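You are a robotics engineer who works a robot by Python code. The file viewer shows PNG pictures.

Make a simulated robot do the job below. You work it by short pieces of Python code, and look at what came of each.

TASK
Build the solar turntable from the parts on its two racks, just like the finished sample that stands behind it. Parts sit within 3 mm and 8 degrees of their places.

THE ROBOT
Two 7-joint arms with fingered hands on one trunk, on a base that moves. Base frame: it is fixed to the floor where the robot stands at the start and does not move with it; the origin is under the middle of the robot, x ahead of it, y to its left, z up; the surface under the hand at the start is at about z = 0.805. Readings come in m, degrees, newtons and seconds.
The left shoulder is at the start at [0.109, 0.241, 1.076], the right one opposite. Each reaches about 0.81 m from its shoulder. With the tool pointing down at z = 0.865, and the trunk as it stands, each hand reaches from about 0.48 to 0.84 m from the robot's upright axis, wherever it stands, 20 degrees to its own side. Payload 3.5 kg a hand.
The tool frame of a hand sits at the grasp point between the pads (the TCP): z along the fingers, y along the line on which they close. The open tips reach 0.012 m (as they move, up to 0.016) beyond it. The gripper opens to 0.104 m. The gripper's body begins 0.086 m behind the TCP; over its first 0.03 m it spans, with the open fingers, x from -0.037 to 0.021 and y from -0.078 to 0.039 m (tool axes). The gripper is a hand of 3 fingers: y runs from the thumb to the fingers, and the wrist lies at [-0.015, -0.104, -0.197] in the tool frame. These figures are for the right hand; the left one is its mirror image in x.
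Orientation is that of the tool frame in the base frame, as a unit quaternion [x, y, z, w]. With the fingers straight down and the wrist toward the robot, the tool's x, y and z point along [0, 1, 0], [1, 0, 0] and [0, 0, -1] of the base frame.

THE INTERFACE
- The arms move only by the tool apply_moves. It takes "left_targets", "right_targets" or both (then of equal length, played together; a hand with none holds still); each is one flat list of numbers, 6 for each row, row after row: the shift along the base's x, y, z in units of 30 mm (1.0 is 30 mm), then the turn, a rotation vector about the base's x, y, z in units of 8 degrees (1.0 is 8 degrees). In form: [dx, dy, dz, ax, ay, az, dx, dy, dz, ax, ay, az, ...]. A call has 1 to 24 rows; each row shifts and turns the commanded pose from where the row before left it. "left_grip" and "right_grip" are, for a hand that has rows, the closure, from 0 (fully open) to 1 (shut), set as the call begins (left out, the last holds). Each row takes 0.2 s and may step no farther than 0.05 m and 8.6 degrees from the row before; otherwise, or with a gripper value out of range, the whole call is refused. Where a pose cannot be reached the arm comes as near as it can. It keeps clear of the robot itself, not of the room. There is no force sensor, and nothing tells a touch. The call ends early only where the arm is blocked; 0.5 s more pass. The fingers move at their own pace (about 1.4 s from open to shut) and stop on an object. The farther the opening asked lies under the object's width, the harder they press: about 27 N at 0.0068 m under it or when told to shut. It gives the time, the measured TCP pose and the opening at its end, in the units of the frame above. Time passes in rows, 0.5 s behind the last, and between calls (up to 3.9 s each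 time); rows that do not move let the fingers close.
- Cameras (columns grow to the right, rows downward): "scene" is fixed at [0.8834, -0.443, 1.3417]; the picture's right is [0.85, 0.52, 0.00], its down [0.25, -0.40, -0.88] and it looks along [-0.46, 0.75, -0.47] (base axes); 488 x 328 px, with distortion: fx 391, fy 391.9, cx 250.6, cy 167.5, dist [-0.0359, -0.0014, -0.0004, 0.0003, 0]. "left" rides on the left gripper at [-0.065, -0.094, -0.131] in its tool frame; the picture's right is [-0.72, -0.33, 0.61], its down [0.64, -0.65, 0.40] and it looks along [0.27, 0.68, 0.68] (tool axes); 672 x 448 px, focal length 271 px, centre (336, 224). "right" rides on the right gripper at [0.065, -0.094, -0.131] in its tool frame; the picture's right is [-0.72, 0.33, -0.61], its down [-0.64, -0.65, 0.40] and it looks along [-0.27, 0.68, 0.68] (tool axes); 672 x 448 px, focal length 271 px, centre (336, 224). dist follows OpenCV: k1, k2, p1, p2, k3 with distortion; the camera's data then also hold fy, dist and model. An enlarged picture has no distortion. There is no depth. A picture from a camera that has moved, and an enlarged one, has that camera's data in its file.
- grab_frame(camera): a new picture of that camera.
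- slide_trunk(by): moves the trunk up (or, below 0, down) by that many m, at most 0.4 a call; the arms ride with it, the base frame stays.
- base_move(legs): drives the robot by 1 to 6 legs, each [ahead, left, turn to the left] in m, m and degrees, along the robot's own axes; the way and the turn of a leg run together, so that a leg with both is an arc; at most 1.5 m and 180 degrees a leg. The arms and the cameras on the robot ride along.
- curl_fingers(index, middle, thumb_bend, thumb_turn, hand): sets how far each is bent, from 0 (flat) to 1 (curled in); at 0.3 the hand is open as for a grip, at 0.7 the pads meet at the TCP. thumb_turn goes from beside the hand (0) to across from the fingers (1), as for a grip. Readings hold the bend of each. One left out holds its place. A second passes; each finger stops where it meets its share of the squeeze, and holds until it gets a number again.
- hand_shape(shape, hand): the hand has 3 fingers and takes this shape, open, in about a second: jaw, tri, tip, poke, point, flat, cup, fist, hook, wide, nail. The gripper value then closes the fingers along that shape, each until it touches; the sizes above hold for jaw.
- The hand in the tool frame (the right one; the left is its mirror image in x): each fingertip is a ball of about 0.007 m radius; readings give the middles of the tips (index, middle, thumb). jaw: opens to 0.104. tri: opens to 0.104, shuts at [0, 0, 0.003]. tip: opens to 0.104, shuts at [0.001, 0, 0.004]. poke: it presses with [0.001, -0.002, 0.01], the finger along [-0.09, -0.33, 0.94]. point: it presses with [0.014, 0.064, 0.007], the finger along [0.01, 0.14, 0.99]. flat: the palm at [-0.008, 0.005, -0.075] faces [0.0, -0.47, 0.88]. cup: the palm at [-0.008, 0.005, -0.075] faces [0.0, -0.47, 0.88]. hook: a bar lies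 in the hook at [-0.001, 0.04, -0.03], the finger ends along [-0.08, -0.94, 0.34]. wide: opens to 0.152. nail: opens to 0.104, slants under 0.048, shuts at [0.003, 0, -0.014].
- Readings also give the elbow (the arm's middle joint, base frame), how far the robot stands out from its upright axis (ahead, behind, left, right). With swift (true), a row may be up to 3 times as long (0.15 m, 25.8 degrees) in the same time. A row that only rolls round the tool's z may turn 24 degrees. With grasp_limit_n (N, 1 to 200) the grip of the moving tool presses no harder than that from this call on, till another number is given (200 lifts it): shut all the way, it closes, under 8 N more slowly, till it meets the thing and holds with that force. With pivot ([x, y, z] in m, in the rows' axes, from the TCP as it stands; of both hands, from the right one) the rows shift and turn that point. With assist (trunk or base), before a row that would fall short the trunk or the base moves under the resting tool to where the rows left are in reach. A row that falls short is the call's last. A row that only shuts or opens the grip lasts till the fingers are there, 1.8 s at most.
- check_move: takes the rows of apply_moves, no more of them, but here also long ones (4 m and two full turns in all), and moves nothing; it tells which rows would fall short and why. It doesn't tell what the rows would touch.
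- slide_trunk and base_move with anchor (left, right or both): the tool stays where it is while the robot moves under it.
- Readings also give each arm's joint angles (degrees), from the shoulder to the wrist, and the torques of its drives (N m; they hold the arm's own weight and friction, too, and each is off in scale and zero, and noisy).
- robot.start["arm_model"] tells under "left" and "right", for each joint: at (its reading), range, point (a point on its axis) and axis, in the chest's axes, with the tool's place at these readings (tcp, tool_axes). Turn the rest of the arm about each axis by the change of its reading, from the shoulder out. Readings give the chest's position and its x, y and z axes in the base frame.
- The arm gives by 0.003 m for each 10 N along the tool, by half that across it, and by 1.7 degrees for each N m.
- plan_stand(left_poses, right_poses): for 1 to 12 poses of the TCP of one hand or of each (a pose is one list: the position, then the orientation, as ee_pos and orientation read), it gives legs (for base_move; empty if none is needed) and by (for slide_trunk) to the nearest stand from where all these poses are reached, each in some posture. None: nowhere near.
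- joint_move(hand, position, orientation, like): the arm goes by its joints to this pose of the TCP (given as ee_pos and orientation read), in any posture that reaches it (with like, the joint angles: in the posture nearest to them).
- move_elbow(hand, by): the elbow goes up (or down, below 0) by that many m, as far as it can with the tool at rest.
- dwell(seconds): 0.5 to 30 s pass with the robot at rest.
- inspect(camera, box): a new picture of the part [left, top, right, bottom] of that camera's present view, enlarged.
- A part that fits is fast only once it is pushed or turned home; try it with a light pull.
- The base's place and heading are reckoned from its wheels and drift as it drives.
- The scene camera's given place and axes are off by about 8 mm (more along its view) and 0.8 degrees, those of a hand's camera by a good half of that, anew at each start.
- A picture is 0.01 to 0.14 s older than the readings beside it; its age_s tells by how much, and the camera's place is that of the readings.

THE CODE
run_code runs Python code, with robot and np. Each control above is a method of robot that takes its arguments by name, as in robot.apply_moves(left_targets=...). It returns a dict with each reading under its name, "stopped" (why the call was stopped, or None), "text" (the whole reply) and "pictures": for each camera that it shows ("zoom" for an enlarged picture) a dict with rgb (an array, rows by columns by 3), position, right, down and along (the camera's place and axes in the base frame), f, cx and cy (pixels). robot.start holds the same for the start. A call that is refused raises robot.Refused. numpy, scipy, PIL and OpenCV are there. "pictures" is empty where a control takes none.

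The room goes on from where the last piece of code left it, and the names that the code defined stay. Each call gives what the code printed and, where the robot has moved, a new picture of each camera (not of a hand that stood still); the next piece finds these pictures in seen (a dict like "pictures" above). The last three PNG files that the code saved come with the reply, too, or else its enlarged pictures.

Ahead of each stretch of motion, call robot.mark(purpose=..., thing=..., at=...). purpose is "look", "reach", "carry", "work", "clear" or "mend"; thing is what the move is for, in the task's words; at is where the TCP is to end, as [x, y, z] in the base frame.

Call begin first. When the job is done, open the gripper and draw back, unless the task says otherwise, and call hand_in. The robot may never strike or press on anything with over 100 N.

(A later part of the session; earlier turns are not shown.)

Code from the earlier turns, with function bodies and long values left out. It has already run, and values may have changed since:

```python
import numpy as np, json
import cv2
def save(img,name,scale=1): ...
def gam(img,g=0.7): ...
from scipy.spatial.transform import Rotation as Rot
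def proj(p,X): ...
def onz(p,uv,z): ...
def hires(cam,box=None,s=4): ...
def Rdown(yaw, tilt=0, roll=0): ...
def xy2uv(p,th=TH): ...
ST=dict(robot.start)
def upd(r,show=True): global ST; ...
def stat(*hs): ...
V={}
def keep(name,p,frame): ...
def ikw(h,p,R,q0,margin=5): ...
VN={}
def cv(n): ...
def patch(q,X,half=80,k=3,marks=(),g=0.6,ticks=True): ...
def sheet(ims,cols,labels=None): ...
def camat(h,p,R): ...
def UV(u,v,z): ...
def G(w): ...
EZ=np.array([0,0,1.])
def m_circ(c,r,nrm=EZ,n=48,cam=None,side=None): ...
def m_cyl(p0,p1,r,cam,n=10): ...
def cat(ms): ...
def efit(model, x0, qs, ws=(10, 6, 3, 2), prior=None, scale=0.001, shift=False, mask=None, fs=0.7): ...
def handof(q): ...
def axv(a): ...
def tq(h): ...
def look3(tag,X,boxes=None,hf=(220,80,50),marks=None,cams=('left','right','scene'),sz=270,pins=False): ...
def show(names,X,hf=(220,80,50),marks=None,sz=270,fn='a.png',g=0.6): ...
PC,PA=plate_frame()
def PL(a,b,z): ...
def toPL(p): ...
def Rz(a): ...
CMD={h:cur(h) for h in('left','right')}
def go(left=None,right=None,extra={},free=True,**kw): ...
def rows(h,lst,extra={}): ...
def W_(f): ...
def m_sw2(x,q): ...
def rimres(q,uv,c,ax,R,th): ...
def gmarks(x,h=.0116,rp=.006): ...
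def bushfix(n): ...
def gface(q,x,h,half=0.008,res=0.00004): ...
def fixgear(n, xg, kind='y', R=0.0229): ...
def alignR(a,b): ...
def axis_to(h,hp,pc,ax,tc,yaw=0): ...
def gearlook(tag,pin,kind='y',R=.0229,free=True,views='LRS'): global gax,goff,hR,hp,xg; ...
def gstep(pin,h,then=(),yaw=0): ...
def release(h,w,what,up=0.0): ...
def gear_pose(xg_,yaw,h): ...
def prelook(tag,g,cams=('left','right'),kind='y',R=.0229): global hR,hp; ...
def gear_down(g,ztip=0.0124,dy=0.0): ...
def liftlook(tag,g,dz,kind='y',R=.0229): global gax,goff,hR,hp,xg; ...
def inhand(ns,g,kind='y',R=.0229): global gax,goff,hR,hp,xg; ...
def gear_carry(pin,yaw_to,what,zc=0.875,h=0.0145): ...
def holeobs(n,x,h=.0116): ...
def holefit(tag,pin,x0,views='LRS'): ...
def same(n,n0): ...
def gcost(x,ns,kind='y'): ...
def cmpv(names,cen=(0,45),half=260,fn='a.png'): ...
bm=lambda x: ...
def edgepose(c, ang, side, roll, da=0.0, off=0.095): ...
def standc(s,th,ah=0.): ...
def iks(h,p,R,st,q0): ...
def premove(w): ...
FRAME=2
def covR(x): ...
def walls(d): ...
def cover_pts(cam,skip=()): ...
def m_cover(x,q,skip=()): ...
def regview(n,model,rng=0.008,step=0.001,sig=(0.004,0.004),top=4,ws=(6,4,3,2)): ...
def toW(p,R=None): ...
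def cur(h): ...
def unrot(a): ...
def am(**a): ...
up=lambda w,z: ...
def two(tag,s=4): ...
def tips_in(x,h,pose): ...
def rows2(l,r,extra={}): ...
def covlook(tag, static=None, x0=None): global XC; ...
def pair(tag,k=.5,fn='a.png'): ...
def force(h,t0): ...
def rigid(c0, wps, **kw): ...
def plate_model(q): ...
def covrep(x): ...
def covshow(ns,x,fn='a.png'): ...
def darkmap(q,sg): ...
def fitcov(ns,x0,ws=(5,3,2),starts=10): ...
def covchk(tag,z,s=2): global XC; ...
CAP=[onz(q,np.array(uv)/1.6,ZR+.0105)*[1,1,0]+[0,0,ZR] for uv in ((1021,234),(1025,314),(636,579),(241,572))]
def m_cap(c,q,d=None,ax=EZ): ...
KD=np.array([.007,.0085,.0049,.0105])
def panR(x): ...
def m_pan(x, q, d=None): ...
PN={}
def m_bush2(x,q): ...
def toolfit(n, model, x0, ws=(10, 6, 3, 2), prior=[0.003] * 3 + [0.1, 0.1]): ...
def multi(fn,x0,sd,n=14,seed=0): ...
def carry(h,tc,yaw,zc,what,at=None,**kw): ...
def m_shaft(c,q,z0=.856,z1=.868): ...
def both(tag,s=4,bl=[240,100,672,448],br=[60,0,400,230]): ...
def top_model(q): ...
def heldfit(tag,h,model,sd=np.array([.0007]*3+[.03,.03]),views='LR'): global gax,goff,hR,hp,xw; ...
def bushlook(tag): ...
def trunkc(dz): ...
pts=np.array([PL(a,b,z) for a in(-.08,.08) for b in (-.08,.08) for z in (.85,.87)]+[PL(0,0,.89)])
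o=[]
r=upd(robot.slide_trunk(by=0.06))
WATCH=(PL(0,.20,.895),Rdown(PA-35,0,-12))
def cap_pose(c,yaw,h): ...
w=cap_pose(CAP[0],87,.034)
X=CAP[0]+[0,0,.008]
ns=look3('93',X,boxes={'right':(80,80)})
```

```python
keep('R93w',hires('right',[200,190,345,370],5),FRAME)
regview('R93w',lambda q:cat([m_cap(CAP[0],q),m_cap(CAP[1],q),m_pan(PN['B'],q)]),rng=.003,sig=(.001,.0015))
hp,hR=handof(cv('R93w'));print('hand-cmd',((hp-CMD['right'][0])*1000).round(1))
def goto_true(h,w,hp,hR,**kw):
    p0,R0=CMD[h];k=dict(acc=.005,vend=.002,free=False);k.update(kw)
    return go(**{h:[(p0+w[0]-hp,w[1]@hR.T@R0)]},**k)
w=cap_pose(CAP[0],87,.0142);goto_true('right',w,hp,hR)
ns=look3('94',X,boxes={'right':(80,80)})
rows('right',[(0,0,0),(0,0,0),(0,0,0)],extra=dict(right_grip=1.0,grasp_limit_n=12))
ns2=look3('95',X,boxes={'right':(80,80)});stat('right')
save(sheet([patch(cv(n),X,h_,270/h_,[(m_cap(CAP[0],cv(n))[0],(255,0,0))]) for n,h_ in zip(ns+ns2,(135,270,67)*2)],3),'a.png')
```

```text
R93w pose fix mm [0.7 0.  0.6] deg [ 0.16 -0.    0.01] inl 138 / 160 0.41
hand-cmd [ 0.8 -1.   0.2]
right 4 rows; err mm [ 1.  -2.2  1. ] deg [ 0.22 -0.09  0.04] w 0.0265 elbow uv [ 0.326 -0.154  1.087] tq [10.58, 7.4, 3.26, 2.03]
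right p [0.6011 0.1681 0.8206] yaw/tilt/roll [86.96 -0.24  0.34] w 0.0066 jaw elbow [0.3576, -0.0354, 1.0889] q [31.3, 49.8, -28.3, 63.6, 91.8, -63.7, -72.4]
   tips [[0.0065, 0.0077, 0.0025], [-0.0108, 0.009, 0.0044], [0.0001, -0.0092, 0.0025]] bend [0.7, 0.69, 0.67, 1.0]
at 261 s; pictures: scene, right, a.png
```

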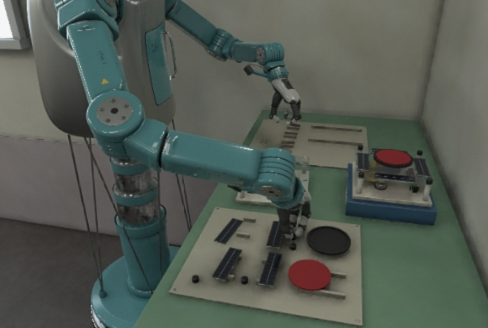

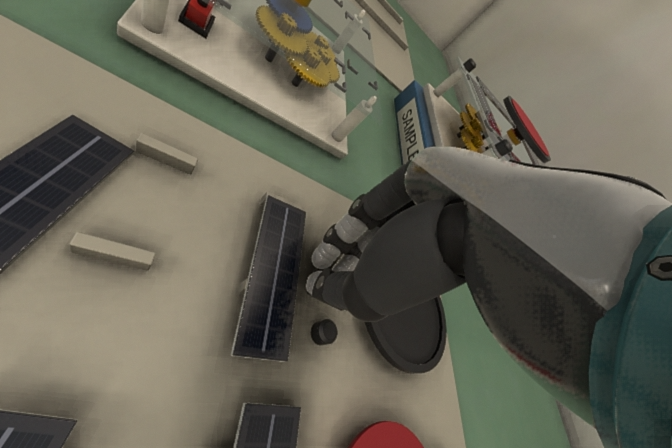

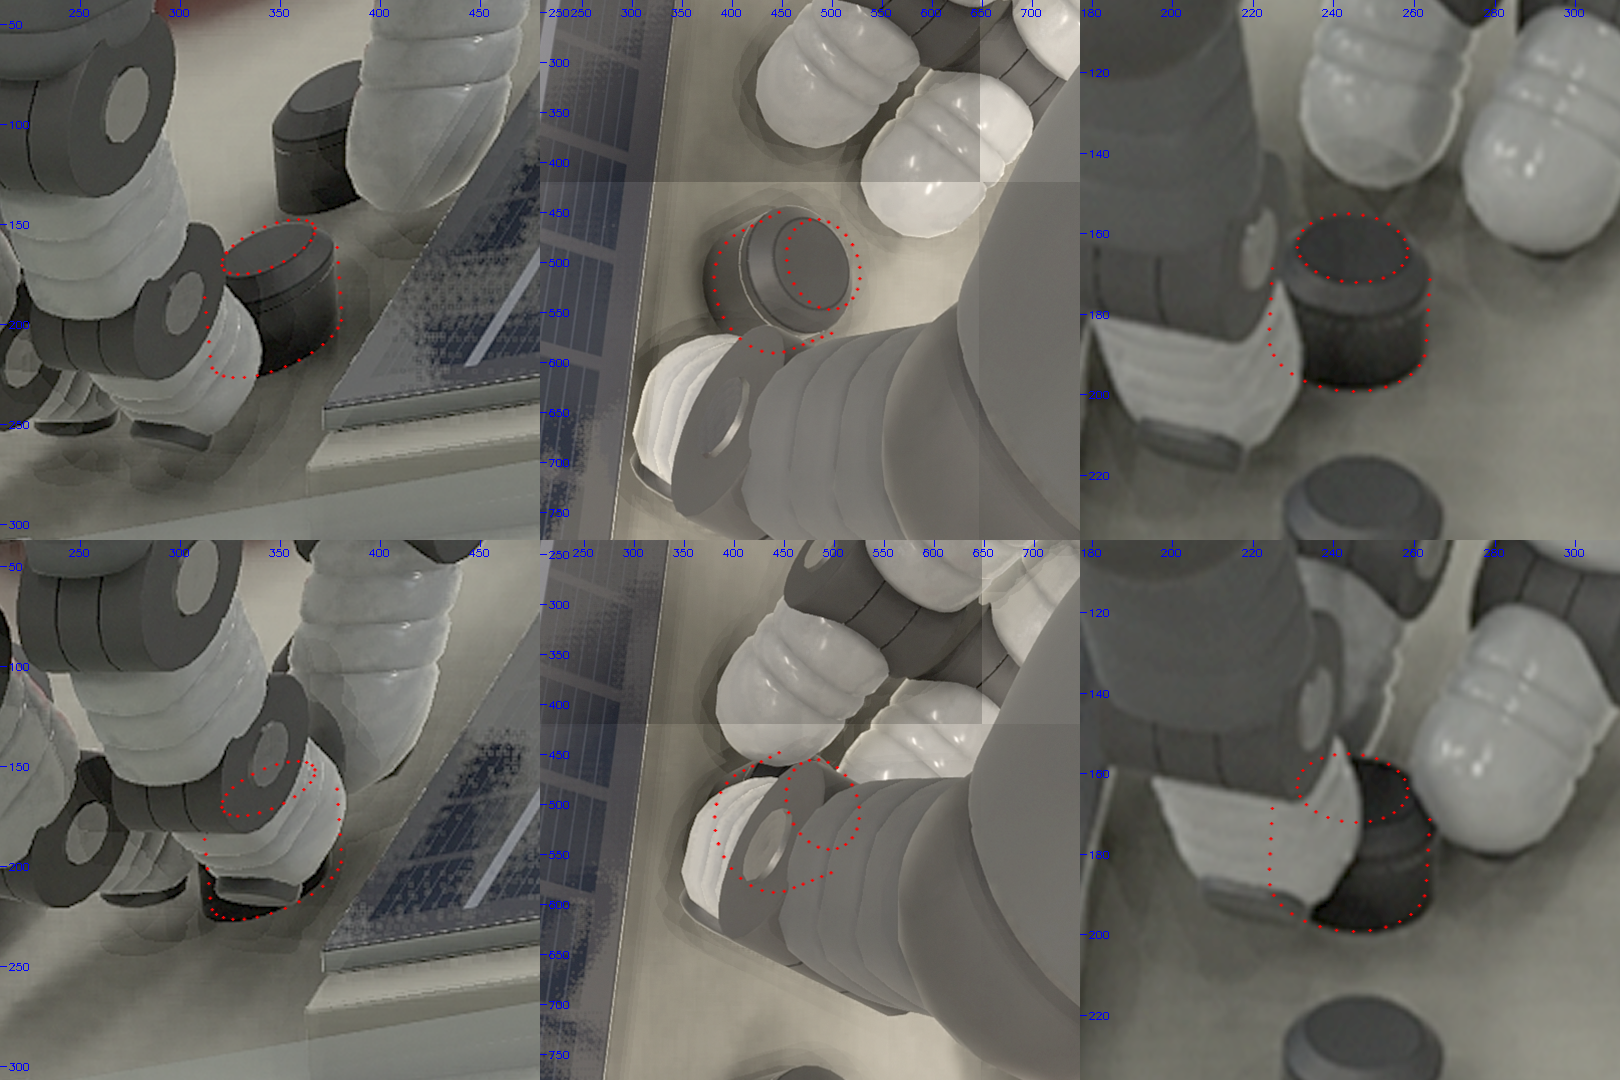

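```python
keep('R95w',hires('right',[200,180,345,370],5),FRAME)
regview('R95w',lambda q:cat([m_cap(CAP[1],q),m_pan(PN['B'],q)]),rng=.003,sig=(.001,.0015))
regview('R94',lambda q:cat([m_cap(CAP[0],q),m_cap(CAP[1],q),m_pan(PN['B'],q)]),rng=.003,sig=(.001,.0015))
for n in ('R94','R95w'):
    hp,hR=handof(cv(n));T=np.array(V[n]['st']['right_fingertips'])@hR.T+hp;print(n,hp,'hand-cmd',((hp-CMD['right'][0])*1000).round(1),'tips',((T-CAP[0])@Rz(87)*1000).round(1).tolist(),V[n]['st']['right_joint torques'])
hp4,hR4=handof(cv('R94'));T4=np.array(V['R94']['st']['right_fingertips'])@hR4.T+hp4
ims=[]
for n,hf in (('L94',110),('S94',60)):
    q=cv(n);mk=[(np.array([t-EZ*z for z in np.arange(0,t[2]-.804,.001)]),c) for t,c in zip(T4,((255,0,0),(0,255,0),(0,0,255)))]
    ims.append(cv2.resize(patch(q,X+[0,0,0],hf,800/2/hf,mk),(800,800)))
save(sheet(ims,2),'a.png')
```

```text
R95w pose fix mm [ 2.2  0.3 -0.2] deg [0.17 0.02 0.12] inl 99 / 115 0.42
R94 pose fix mm [1.4 0.6 0.2] deg [0.01 0.08 0.02] inl 97 / 128 0.35
R94 [0.602  0.1681 0.8185] hand-cmd [ 0.8 -1.2  0.5] tips [[19.0, 8.6, 10.4], [19.3, -9.2, 10.6], [-22.1, 1.6, 11.2]] [10.58, 7.4, 3.26, 2.03, 0.58, 0.28, -0.1]
R95w [0.6023 0.1679 0.8198] hand-cmd [ 1.  -1.4  1.7] tips [[6.9, 8.3, 13.3], [8.2, -9.0, 11.3], [-10.0, 1.9, 13.3]] [9.44, 6.76, 2.36, 1.16, 0.12, 0.2, -0.06]
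at 261 s; pictures: a.png
```

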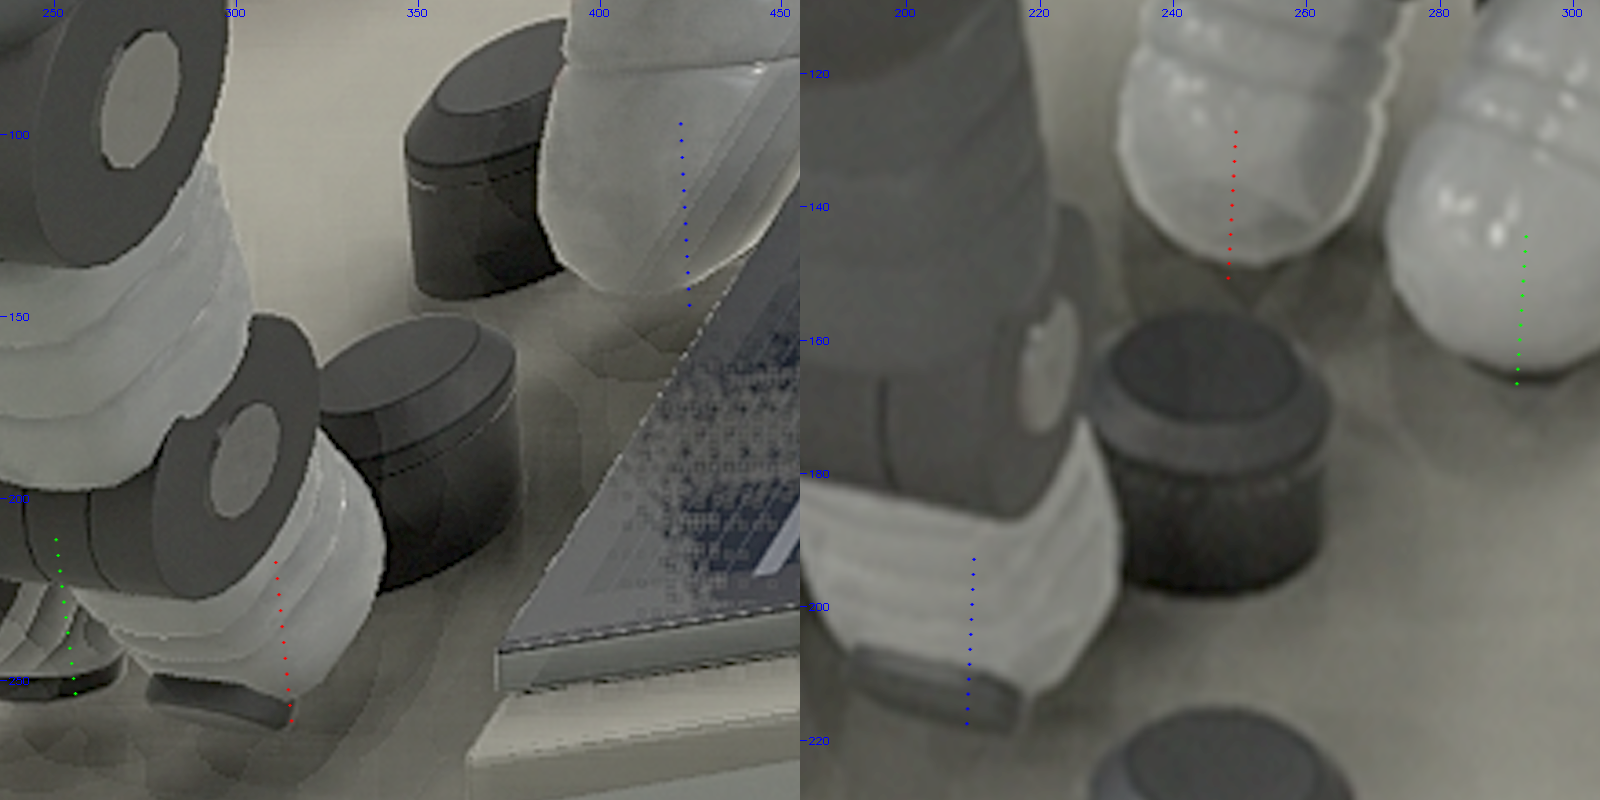

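```python
robot.mark(purpose="mend", thing="black cap", at=[float(x) for x in CMD['right'][0]-EZ*.003])
rows('right',[(0,0,0),(0,.0008,-.0014),(0,0,-.0012)],extra=dict(right_grip=G(.020)))
print(ST['right_width'],ST['right_fingertips'],cur('right')[0],tq('right'))
rows('right',[(0,0,-.0004),(0,0,-.0003),(0,0,0)],extra=dict(right_grip=1.0,grasp_limit_n=12))
ns=look3('96',X,boxes={'right':(80,80)});keep('R96w',hires('right',[200,180,345,370],5),FRAME)
regview('R96w',lambda q:cat([m_cap(CAP[1],q),m_pan(PN['B'],q)]),rng=.003,sig=(.001,.0015));VN['R96']=VN['R96w']
hp,hR=handof(cv('R96w'));T=np.array(ST['right_fingertips'])@hR.T+hp;print(hp,'hand-cmd',((hp-CMD['right'][0])*1000).round(1),'tips',((T-CAP[0])@Rz(87)*1000).round(1).tolist(),ST['right_width'],tq('right'))
show(ns,X,hf=(110,220,60),marks=lambda q:[(m_cap(CAP[0],q)[0],(255,0,0))])
```

```text
0.0192 [[0.0062, 0.0167, 0.0041], [-0.0108, 0.0172, 0.0035], [0.0, -0.0179, 0.0029]] [0.6016 0.1698 0.8177] [ 9.43  7.06  2.69  2.15  0.41  0.37 -0.1 ]
R96w pose fix mm [ 0.9  0.9 -0.2] deg [0.03 0.01 0.01] inl 95 / 115 0.41
[0.602  0.1685 0.8167] hand-cmd [ 0.8 -1.6  2. ] tips [[5.6, 7.7, 9.6], [8.6, -9.3, 7.7], [-11.3, 2.8, 11.0]] 0.0058 [ 9.08  7.31  2.65  2.03  0.21  0.46 -0.08]
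at 264 s; pictures: scene, right, a.png
```

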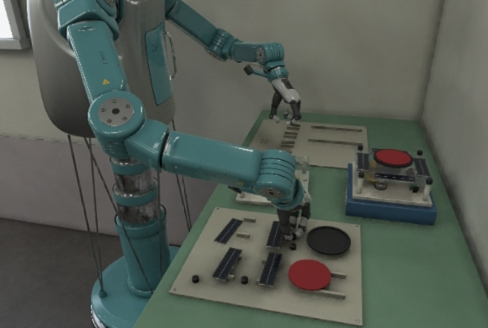

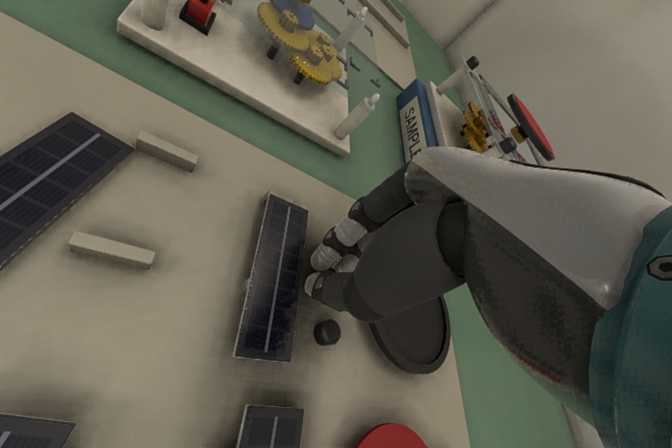

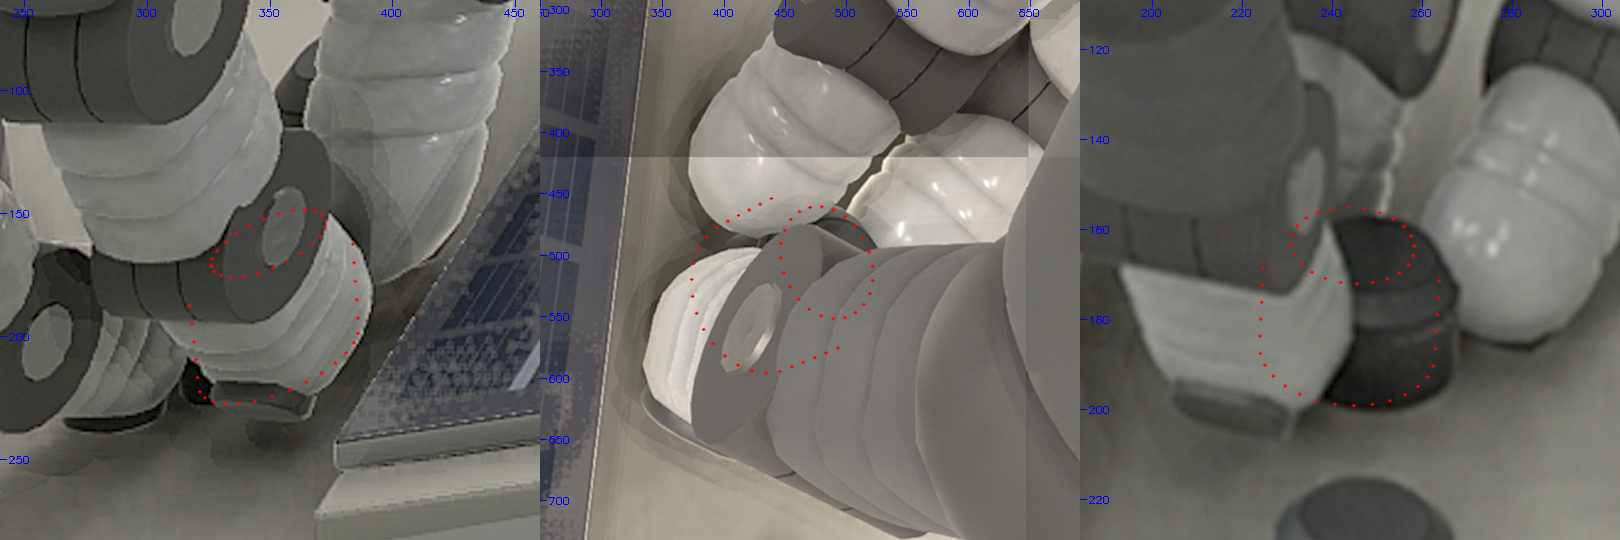

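```python
robot.mark(purpose="carry", thing="black cap", at=[float(x) for x in W_('P1')+EZ*.016])
rows('right',[(0,0,.003),(0,0,.005),(0,0,.006)])
ns=look3('97',X+EZ*.012,boxes={'right':(80,80)});keep('R97w',hires('right',[200,180,345,370],5),FRAME)
regview('R97w',lambda q:cat([m_cap(CAP[1],q),m_pan(PN['B'],q)]),rng=.003,sig=(.001,.0015));VN['R97']=VN['R97w']
hp,hR=handof(cv('R97w'));T=np.array(ST['right_fingertips'])@hR.T+hp;print(hp,'hand-cmd',((hp-CMD['right'][0])*1000).round(1),ST['right_fingertips'],ST['right_width'],tq('right'))
c=CAP[0]+[.0014,-.001,hp[2]-.8167]
show(ns,X+EZ*.012,hf=(110,220,60),marks=lambda q:[(m_cap(c,q)[0],(255,0,0))])
```

```text
R97w pose fix mm [ 0.6 -0.4 -0.3] deg [0.02 0.03 0.03] inl 97 / 112 0.42
[0.6016 0.169  0.8292] hand-cmd [ 0.3 -1.1  0.4] [[0.0062, 0.0055, 0.004], [-0.0106, 0.0103, 0.0039], [0.0003, -0.0108, 0.0017]] 0.0062 [ 9.81  7.71  3.31  2.21  0.48  0.32 -0.06]
at 265 s; pictures: scene, right, a.png
```

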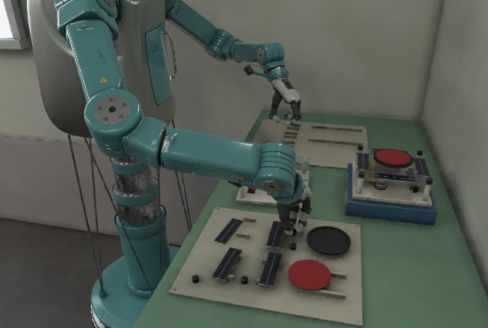

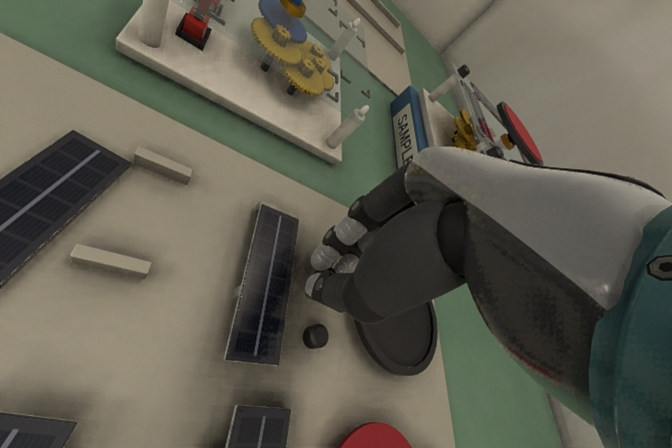

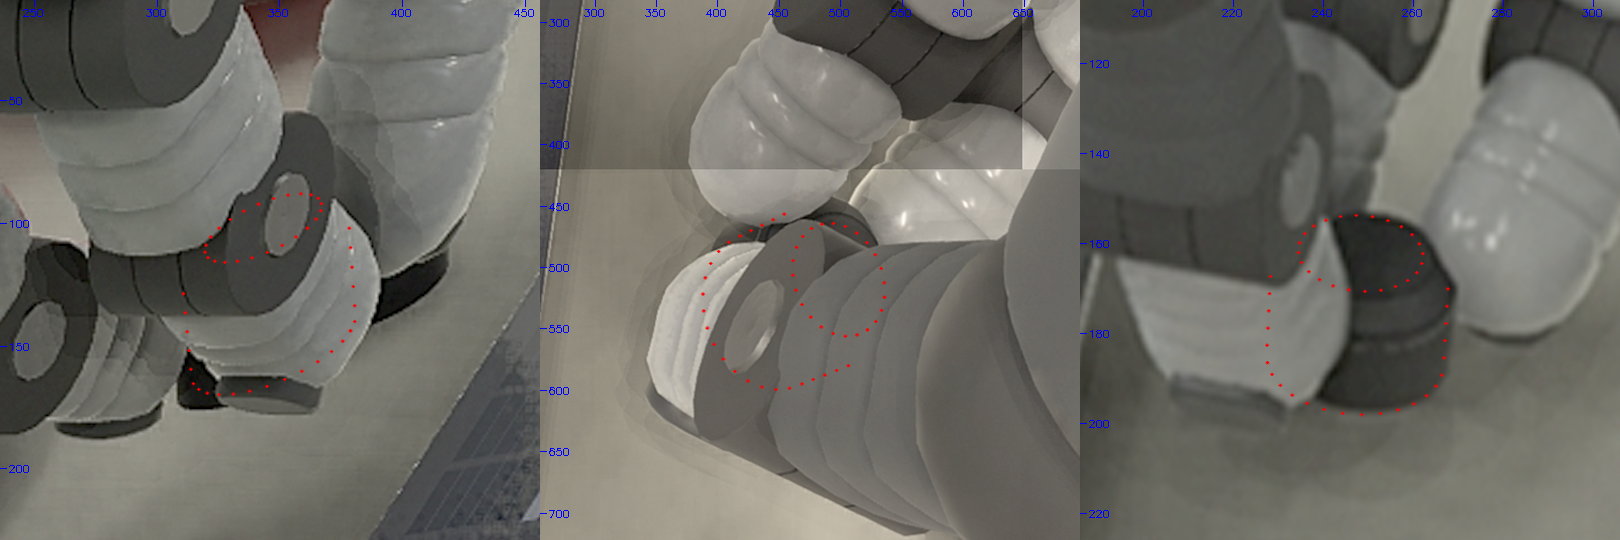

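```python
def m_capsil(x,q):
    c=x[:3];ax=axv(x[3:5]);cam=q['position'];r,h,rt,ht=KD
    el=np.degrees(np.arcsin((cam-c)@ax/np.linalg.norm(cam-c)))
    top=m_circ(c+ax*ht,rt,ax,36,cam,'far');ring=m_circ(c+ax*.0088,r,ax,36,cam,'far')
    ms=[m_cyl(c,c+ax*h,r,cam,8),m_circ(c,r,ax,40,cam,'near')]
    ms+=[ring] if el>42 else [(top[0][4:-4],top[1][4:-4]),(ring[0][[0,1,2,-3,-2,-1]],ring[1][[0,1,2,-3,-2,-1]])]
    return cat(ms)
def darkin(cen):
    def mk(q,P):
        uv=proj(q,P);c=proj(q,cen);d=c-uv;L=np.linalg.norm(d,axis=1,keepdims=True);d=d/L
        s=lambda p:cv2.remap(q['rgb'],(p[:,:1]-.5).astype(np.float32),(p[:,1:]-.5).astype(np.float32),cv2.INTER_LINEAR)[:,0].astype(float).mean(1)
        i=s(uv+d*np.maximum(L*.2,3));o=s(uv-d*np.maximum(L*.15,3));return ((i<62)&(o>i*1.35+8)).astype(float)
    return mk
def fitcap(ns,x0,sd=.0007,pr=(.002,.002,.002,.04,.04)):
    qs=[cv(n) for n in ns]
    return multi(lambda x:efit(m_capsil,x,qs,ws=(8,5,3,2),prior=pr,scale=[1e-3]*3+[.02,.02],mask=darkin(x[:3]+EZ*.005)),x0,np.array([sd]*3+[0,0]),8)
keep('L97w',hires('left',[340,0,620,240],4),FRAME);regview('L97w',top_model,rng=.003,sig=(.001,.0015));VN['L97']=VN['L97w'];VL=VN['L97w'].copy()
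xw,st=fitcap(ns,np.r_[c+[.0003,.001,0],0,0]);print(xw,np.degrees(xw[3:]),st)
goff,gax=hR.T@(xw[:3]-hp),hR.T@axv(xw[3:5]);print(goff,gax)
show(ns,xw[:3]+EZ*.005,hf=(70,150,40),marks=lambda q:[(m_capsil(xw,q)[0],(255,0,0)),(m_capsil(xw,q)[0][darkin(xw[:3]+EZ*.005)(q,m_capsil(xw,q)[0])>0],(0,255,0))])
```

```text
L97w pose fix mm [ 0.6 -0.3 -0.3] deg [-0.03  0.   -0.05] inl 524 / 639 0.41
Traceback (most recent call last):
  File "code174", line 4, in multi
    r=fn(np.array(x0)+rng.normal(size=len(x0))*sd*(i>0));o.append((sum(s[0]-s[0]*0.1*s[2] for s in r[1]),r))
  File "code187", line 16, in <lambda>
    return multi(lambda x:efit(m_capsil,x,qs,ws=(8,5,3,2),prior=pr,scale=[1e-3]*3+[.02,.02],mask=darkin(x[:3]+EZ*.005)),x0,np.array([sd]*3+[0,0]),8)
                          ~~~~^^^^^^^^^^^^^^^^^^^^^^^^^^^^^^^^^^^^^^^^^^^^^^^^^^^^^^^^^^^^^^^^^^^^^^^^^^^^^^^^^^^^^^^^^
  File "code29", line 44, in efit
    s_=least_squares(res,x,loss='cauchy',f_scale=max(fs,w/4),x_scale=scale);x=s_.x
  File "code29", line 41, in res
    r=[((proj(q,model(x,q)[0])+(x[:2] if shift else 0)-e)*n).sum(1)*wt for q,(e,n,wt) in zip(qs,E)]
         ~~~~~~~~~~~~~~~~~~~~~~~~~~~~~~~~~~~~~~~~~~~~~^~
ValueError: operands could not be broadcast together with shapes (52,2) (54,2)
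at 265 s; pictures: 2485_zoom.png, 2486_zoom.png, 2487_zoom.png
```

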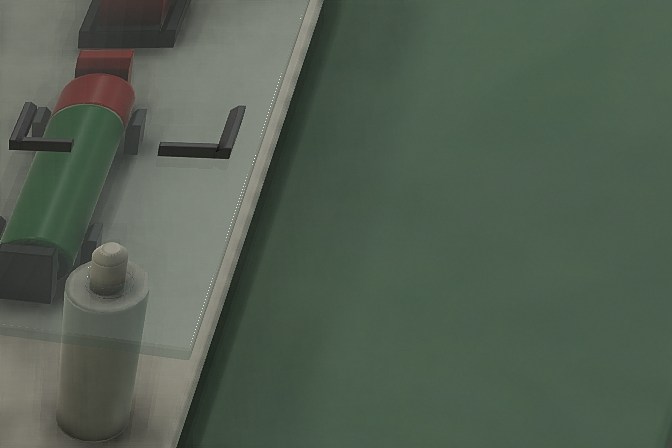

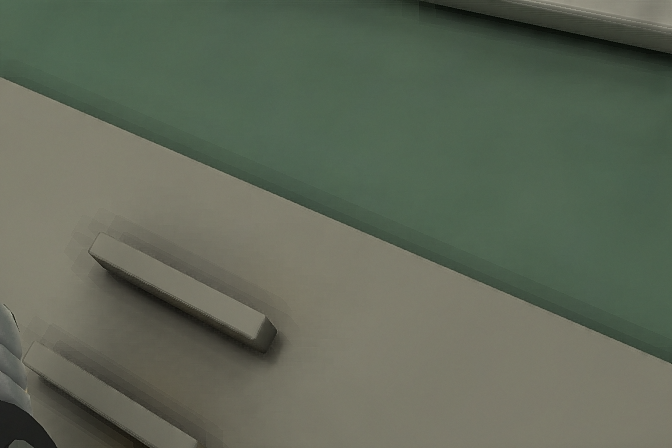

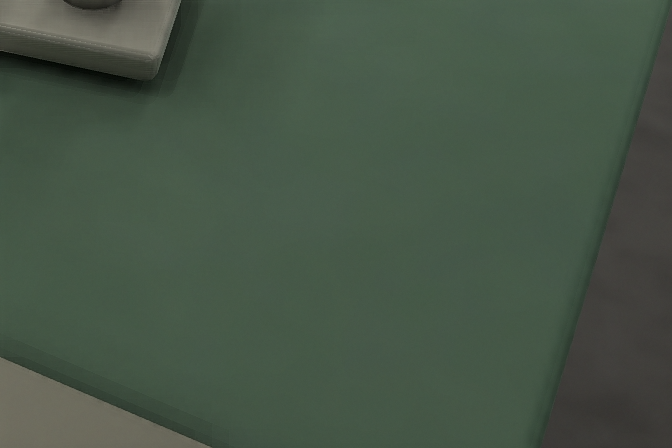

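```python
def m_capsil(x,q):
    c=x[:3];ax=axv(x[3:5]);cam=q['position'];r,h,rt,ht=KD
    top=m_circ(c+ax*ht,rt,ax,40,cam,'far');ring=m_circ(c+ax*.0088,r,ax,40,cam,'far')
    nrm=np.cross(ring[1],ring[0]-cam);nrm*=np.sign(((ring[0]-c-ax*.0088)*nrm).sum(1))[:,None]
    pick=((top[0]-ring[0])*nrm).sum(1)>0
    return cat([m_cyl(c,c+ax*h,r,cam,8),m_circ(c,r,ax,40,cam,'near'),(np.where(pick[:,None],top[0],ring[0]),ring[1])])
xw,st=fitcap(ns,np.r_[c+[.0003,.001,0],0,0]);print(xw,np.degrees(xw[3:]),st)
goff,gax=hR.T@(xw[:3]-hp),hR.T@axv(xw[3:5]);print(goff,gax)
capmk=lambda x:(lambda q:[(m_capsil(x,q)[0],(255,0,0)),(m_capsil(x,q)[0][darkin(x[:3]+EZ*.005)(q,m_capsil(x,q)[0])>0].reshape(-1,3),(0,255,0))])
show(ns,xw[:3]+EZ*.005,hf=(70,150,40),marks=capmk(xw))
```

```text
[ 0.6054  0.1691  0.8161  0.0195 -0.0176] [ 1.1174 -1.0101] [(14, 56, 0.65), (8, 56, 0.6), (29, 56, 0.35)]
[-0.0039  0.0003  0.0131] [-0.016  -0.0206 -0.9997]
at 265 s; pictures: a.png
```

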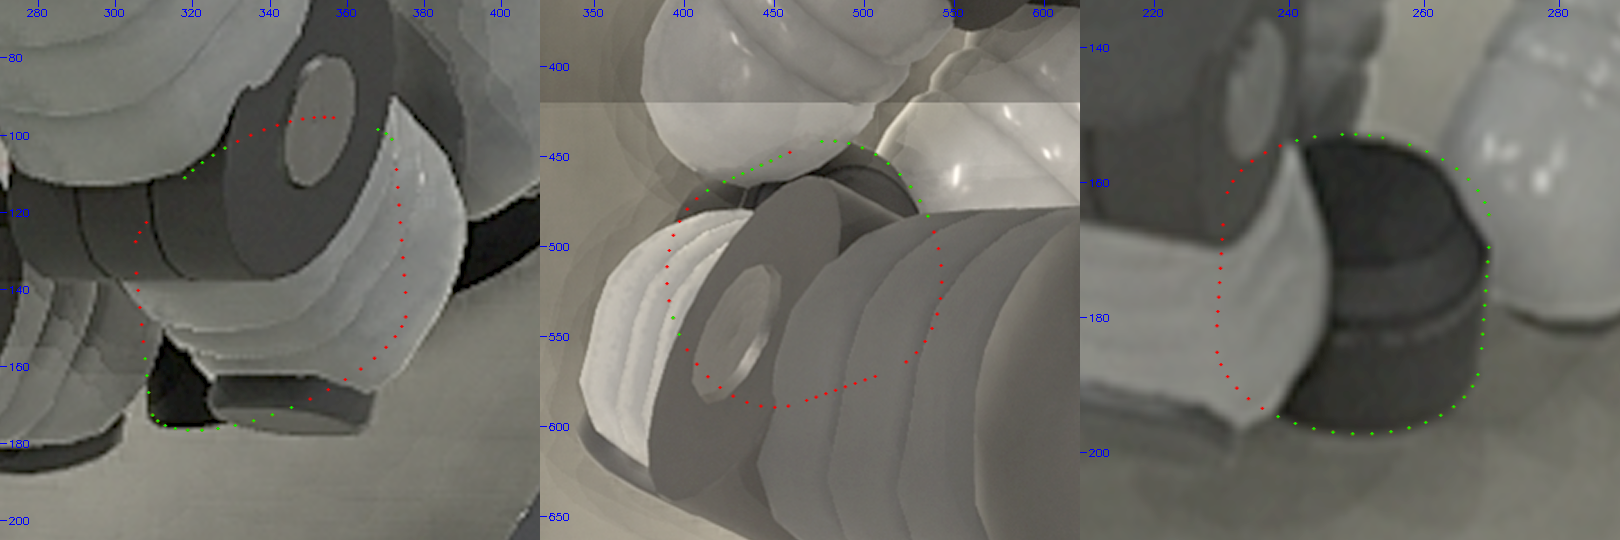

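```python
CMD['right']=(0.5*(CMD['right'][0]+hp),CMD['right'][1])
carry('right',W_('P2')+EZ*.013,65,.893,'black cap',at=W_('P2')+EZ*.016)
def reg_top(n,rng=.002): regview(n,top_model,rng=rng,sig=(.001,.0015))
def caplook(tag,f,views='LRS',fit=True):
    global hp,hR,xw,goff,gax
    X=W_(f)+EZ*.012;ns=look3(tag,X,boxes={'right':(60,60),'left':(40,36)})
    keep('R'+tag+'w',hires('right',[0,60,420,448],3),FRAME);reg_top('R'+tag+'w');VN['R'+tag]=VN['R'+tag+'w']
    keep('L'+tag+'w',hires('left',[340,0,620,240],4),FRAME);VN['L'+tag+'w']=VL;reg_top('L'+tag+'w',.001);VN['L'+tag]=VN['L'+tag+'w']
    hp,hR=handof(cv('R'+tag));a=hR@gax;x0=np.r_[hp+hR@goff,a[:2]/a[2]]
    print('by hand pose',((x0[:3]-W_(f)-EZ*.003)*1000).round(2),np.degrees(x0[3:]).round(1),'hand-cmd',((hp-CMD['right'][0])*1000).round(1),tq('right'),ST['right_width'])
    xw,st=fitcap([n for n in ns if n[0] in views],x0,sd=.0004,pr=(.001,.001,.001,.03,.03));print('fit',((xw[:3]-W_(f)-EZ*.003)*1000).round(2),np.degrees(xw[3:]).round(1),st)
    show(ns,X,hf=(90,200,50),marks=lambda q:capmk(xw)(q)+[(np.array([W_(f)+EZ*z for z in np.arange(0,.0105,.001)]),(0,0,255))])
caplook('98','P2')
```

```text
right 14 rows; err mm [-1.6 -0.3 -0.5] deg [-0.07  0.31 -0.01] w 0.0 elbow uv [ 0.372 -0.04   1.045] tq [11.63, 1.59, 3.03, 3.89]
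R98w pose fix mm [1.3 0.  1.2] deg [-0.01 -0.03 -0.02] inl 152 / 170 0.38
L98w pose fix mm [ 0.5 -0.3 -0.1] deg [-0.03  0.01 -0.05] inl 519 / 624 0.42
by hand pose [ 0.3  -0.41 10.04] [0.1 0.1] hand-cmd [ 0.3 -0.4  0. ] [11.63  1.59  3.03  3.89 -0.1   0.73 -0.11] 0.0
fit [ 0.53 -0.3   8.88] [ 0.1 -0.1] [(0, 56, 0), (8, 56, 0.48), (5, 56, 0.6)]
at 268 s; pictures: scene, right, a.png
```

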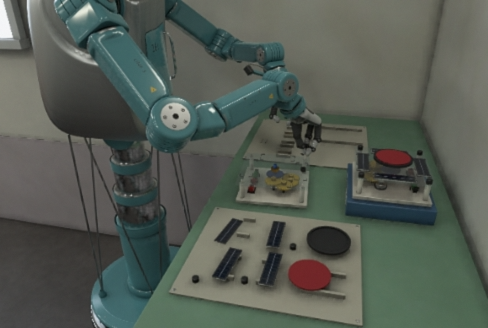

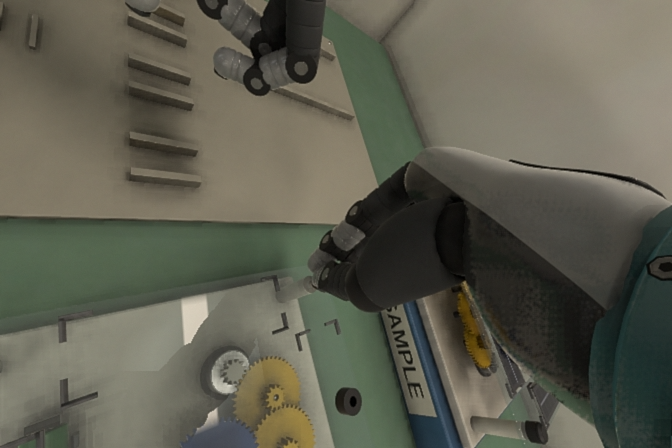

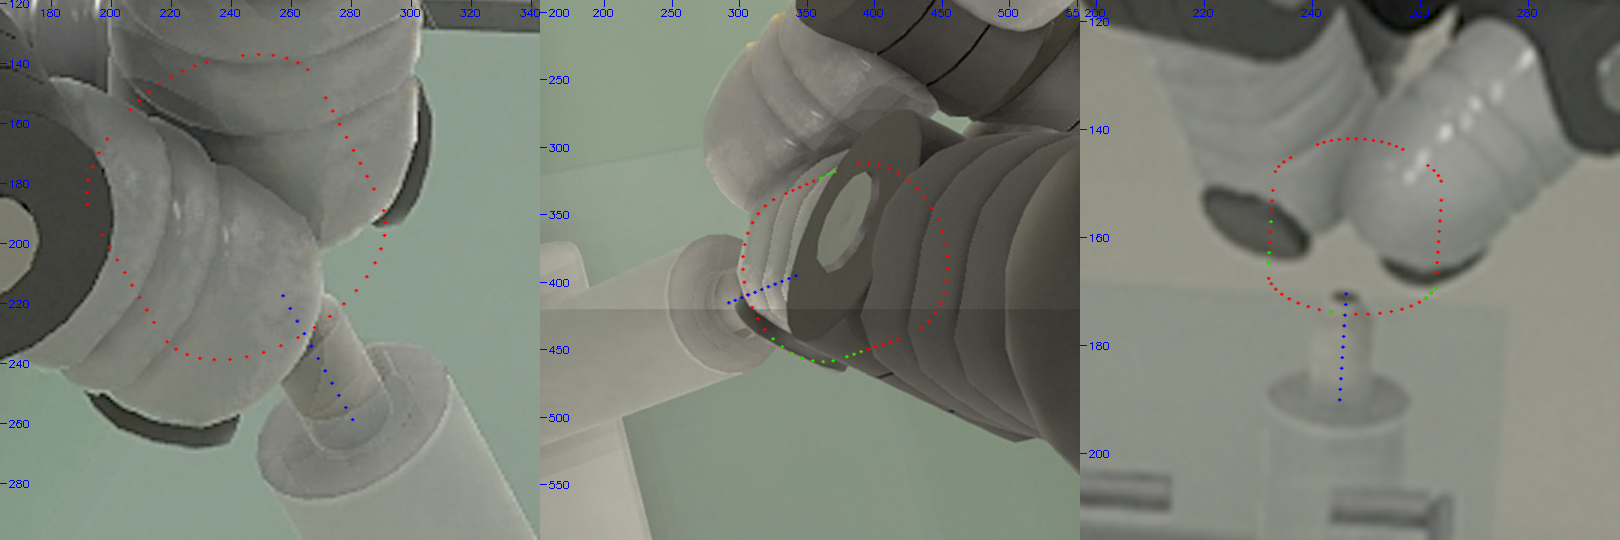

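```python
q=cv('R98w');ZT=0.799
Xc=onz(q,np.array([348*3,(402-60)*3.]),ZT+.006);print(Xc,xy2uv(Xc),toPL(Xc))
ns=look3('99',Xc,boxes={'right':(50,45),'left':(40,36)});VN['R99']=VN['R98w'];VN['L99']=VN['L98w']
show(ns,Xc,hf=(135,180,90))
keep('S99w',hires('scene',[225,140,350,240],6),1);save(cv2.resize(gam(V['S99w']['rgb'],.7),None,fx=1.5,fy=1.5,interpolation=cv2.INTER_CUBIC),'b.png');print(ST['right_fingertips'],ST['right_bend'])
```

```text
[0.5807 0.363  0.805 ] [0.6672 0.1542 0.805 ] [ 0.114  -0.0218  0.805 ]
[[0.0056, 0.0025, 0.004], [-0.0101, 0.0021, 0.003], [-0.0011, -0.0045, 0.0014]] [0.7, 0.72, 0.72, 1.0]
at 268 s; pictures: a.png, b.png
```

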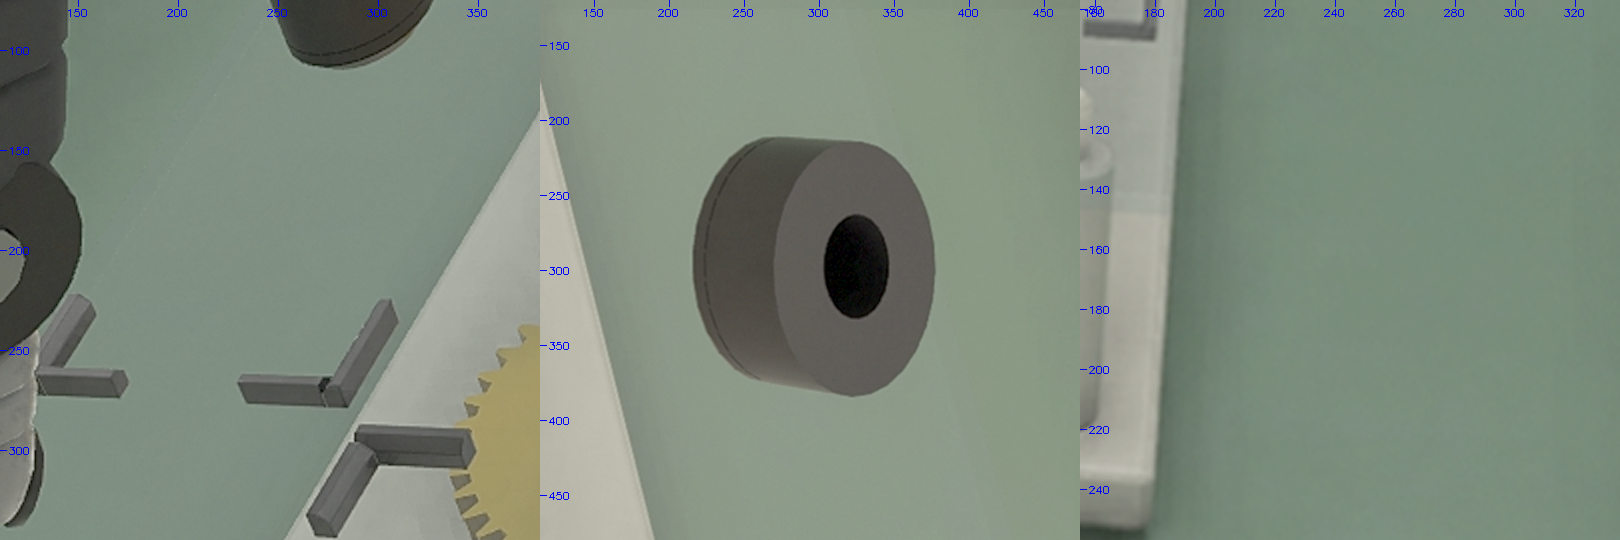

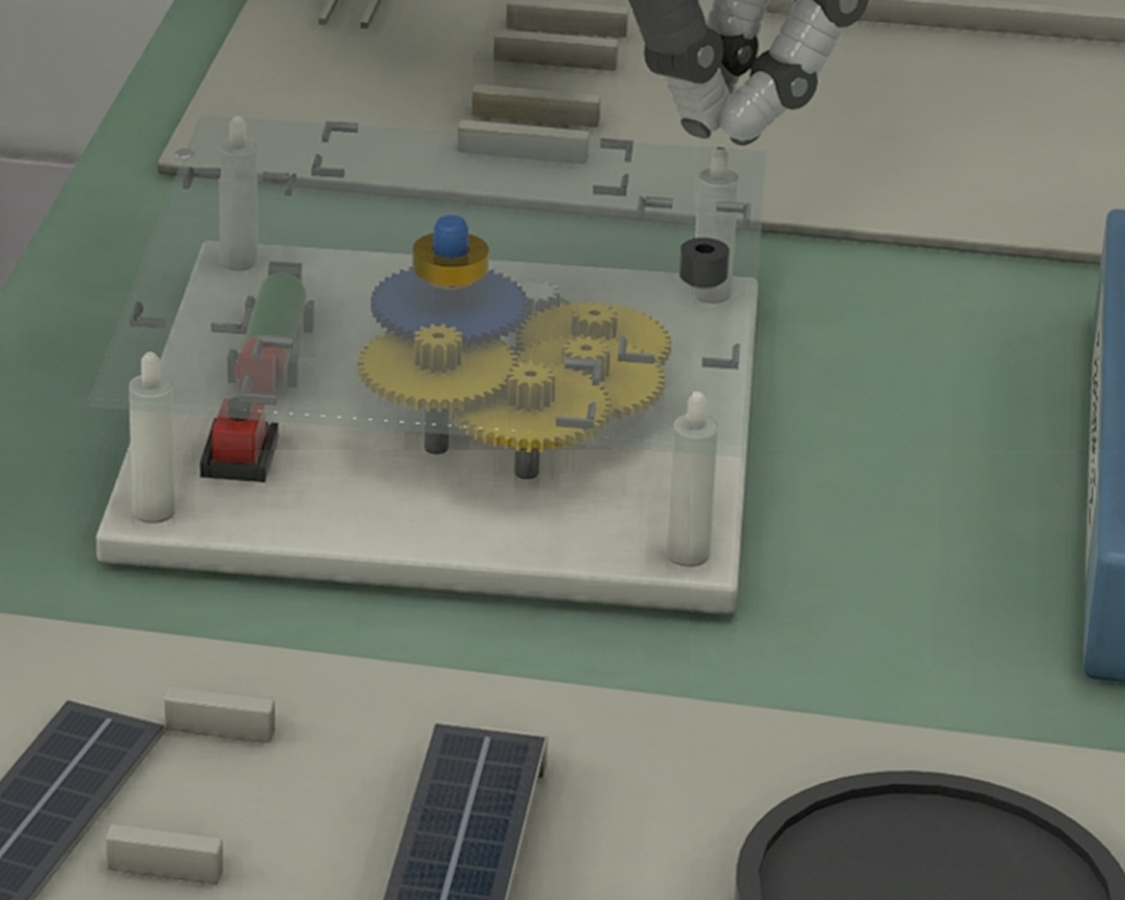

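```python
def m_capinv(x,q):
    # x: centre of the open face, slopes of the axis that points out of the hole
    c=x[:3];ax=axv(x[3:5]);cam=q['position']
    return cat([m_circ(c,.007,ax,32),m_circ(c,.0029,ax,20),m_cyl(c,c-ax*.0085,.007,cam,6),m_circ(c-ax*.0088,.007,ax,24,cam,'near')])
c0=onz(cv('R99'),np.array([325,298.]),.8655)
XI,st=efit(m_capinv,np.r_[c0,0,0],[cv('R99'),cv('S99w')],ws=(8,5,3,2),prior=[.003]*3+[.02,.02],scale=[1e-3]*3+[.02,.02]);print(XI,toPL(XI[:3]),st)
x,st=efit(lambda x,q:m_circ(XI[:3]+[x[0],x[1],0],x[2],EZ,24),[0,0,.0029],[cv('R99')],ws=(5,3,2));print('hole',x*1000,st)
NT={'right':np.array([.0025,-.0012,-.0147]),'left':np.array([-.0025,-.0012,-.0147])}   # midpoint of the tips, shape nail
def nail_pose(h,tip,R): return np.array(tip)-R@NT[h],R
for yaw in (45,60,75):
    w=nail_pose('right',XI[:3]+EZ*.005,Rdown(yaw));q,e,el=ikw('right',*w,np.array(ST['right_joint angles']));print(yaw,q.round(0),e)
def rolled(yaw,side,ang=90): return Rot.from_rotvec(-Rz(yaw)[:,0]*side*np.radians(ang)).as_matrix()@Rdown(yaw)
for H in (UV(.52,.33,.945),UV(.55,.30,.95),UV(.50,.30,.95),UV(.56,.26,.95)):
  for yaw in (30,):
    Rr_=rolled(yaw,-1);Rl_=rolled(yaw,1)
    qr,er,elr=ikw('right',H,Rr_,np.array([40,40,-50,100,60,-30,60.]));ql,e2,ell=ikw('left',H,Rl_,np.array([40,30,-40,90,50,-30,60.]))
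    print(xy2uv(H),'R',qr.round(0),round(er,4),xy2uv(elr).round(2),'L',ql.round(0),round(e2,4),xy2uv(ell).round(2),'wrists',xy2uv(H+Rr_@[-.015,-.104,-.197]).round(2),xy2uv(H+Rl_@[.015,-.104,-.197]).round(2))
```

```text
[ 0.5333  0.3686  0.8655  0.0051 -0.0026] [0.0723 0.0013 0.8655] [(61, 76, 0.46), (59, 76, 0.53)]
hole [ 0.0062 -0.0159  2.8432] [(24, 24, 0.04)]
45 [ 31.  33. -39.  97.  28. -63.  24.] 1.338244773148432e-06
60 [ 34.  36. -40.  93.  43. -58.   5.] 0.00012866670662348096
75 [ 39.  37. -43.  88.  59. -56. -17.] 1.8380748813620926e-05
[0.52  0.33  0.945] R [ 44.  42. -86.  93.  64.  28.  76.] 0.0 [ 0.36 -0.1   1.07] L [ 39.  34. -79.  92.  66.  21.  68.] 0.0 [0.2  0.69 1.04] wrists [0.46 0.12 0.93] [0.38 0.5  0.93]
[0.55 0.3  0.95] R [ 10.  23. -23.  89. 120. -32.  -8.] 0.0 [ 0.25 -0.05  0.98] L [ 41.  27. -78.  86.  67.  18.  67.] 0.0 [0.23 0.66 1.04] wrists [0.49 0.09 0.94] [0.41 0.47 0.94]
[0.5  0.3  0.95] R [ 40.  48. -85.  99.  62.  28.  75.] 0.0 [ 0.34 -0.13  1.08] L [ 27.  30. -66.  96.  61.  12.  62.] 0.0 [0.17 0.66 1.01] wrists [0.44 0.09 0.94] [0.36 0.47 0.94]
[0.56 0.26 0.95] R [ 10.  27. -21.  88. 126. -36. -11.] 0.0 [ 0.25 -0.07  0.99] L [ 37.  19. -72.  82.  63.  14.  65.] 0.0 [0.23 0.62 1.02] wrists [0.5  0.05 0.94] [0.42 0.43 0.94]
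at 268 s; pictures: none, as the robot has not moved
```

```python
w=nail_pose('right',XI[:3]+EZ*.005,Rdown(60))
robot.mark(purpose="mend", thing="black cap", at=[float(x) for x in w[0]])
upd(robot.hand_shape(shape='nail',hand='right'))
CMD['right']=(hp*.5+CMD['right'][0]*.5,CMD['right'][1]);p0,R0=CMD['right']
go(right=[(p0*.5+w[0]*.5+EZ*.022,Rdown(62)),(w[0]+EZ*.024,w[1])],acc=.007,vend=.004,v=.015,extra=dict(right_grip=G(.024)))
X=XI[:3];ns=look3('100',X,boxes={'right':(70,70),'left':(40,36)},cams=('left','right'));VN['L100']=VN['L98w']
keep('R100w',hires('right',[0,60,420,448],3),FRAME);regview('R100w',lambda q:cat([top_model(q),m_capinv(XI,q)]),rng=.002,sig=(.001,.0015));VN['R100']=VN['R100w']
def tiprep(h,c,R=np.eye(3)):
    T=np.array(ST[h+'_fingertips'])[[0,2]]@hR.T+hp;print('tips',((T-c)@R*1000).round(1).tolist(),'hand-cmd',((hp-CMD[h][0])*1000).round(1),ST[h+'_width'],ST[h+'_fingertips'][::2],tq(h))
hp,hR=handof(cv('R100'));tiprep('right',X,Rz(60))
show(ns,X,hf=(135,270),marks=lambda q:[(m_capinv(XI,q)[0],(255,0,0))])
```

```text
right 8 rows; err mm [ 0.2 -1.  -0.4] deg [ 0.11 -0.03  0.26] w 0.0238 elbow uv [ 0.348 -0.095  1.055] tq [11.36, 3.05, 3.29, 3.81]
R100w pose fix mm [ 0.4  0.6 -0.2] deg [-0.03 -0.1  -0.12] inl 329 / 388 0.43
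tips [[17.2, -0.3, 26.5], [-19.9, -1.4, 29.8]] hand-cmd [ 0.6 -1.  -0.6] 0.0238 [[0.0033, 0.0169, -0.013], [0.0024, -0.0202, -0.0163]] [11.36  3.05  3.29  3.81 -0.11  0.61 -0.06]
at 271 s; pictures: scene, right, a.png
```

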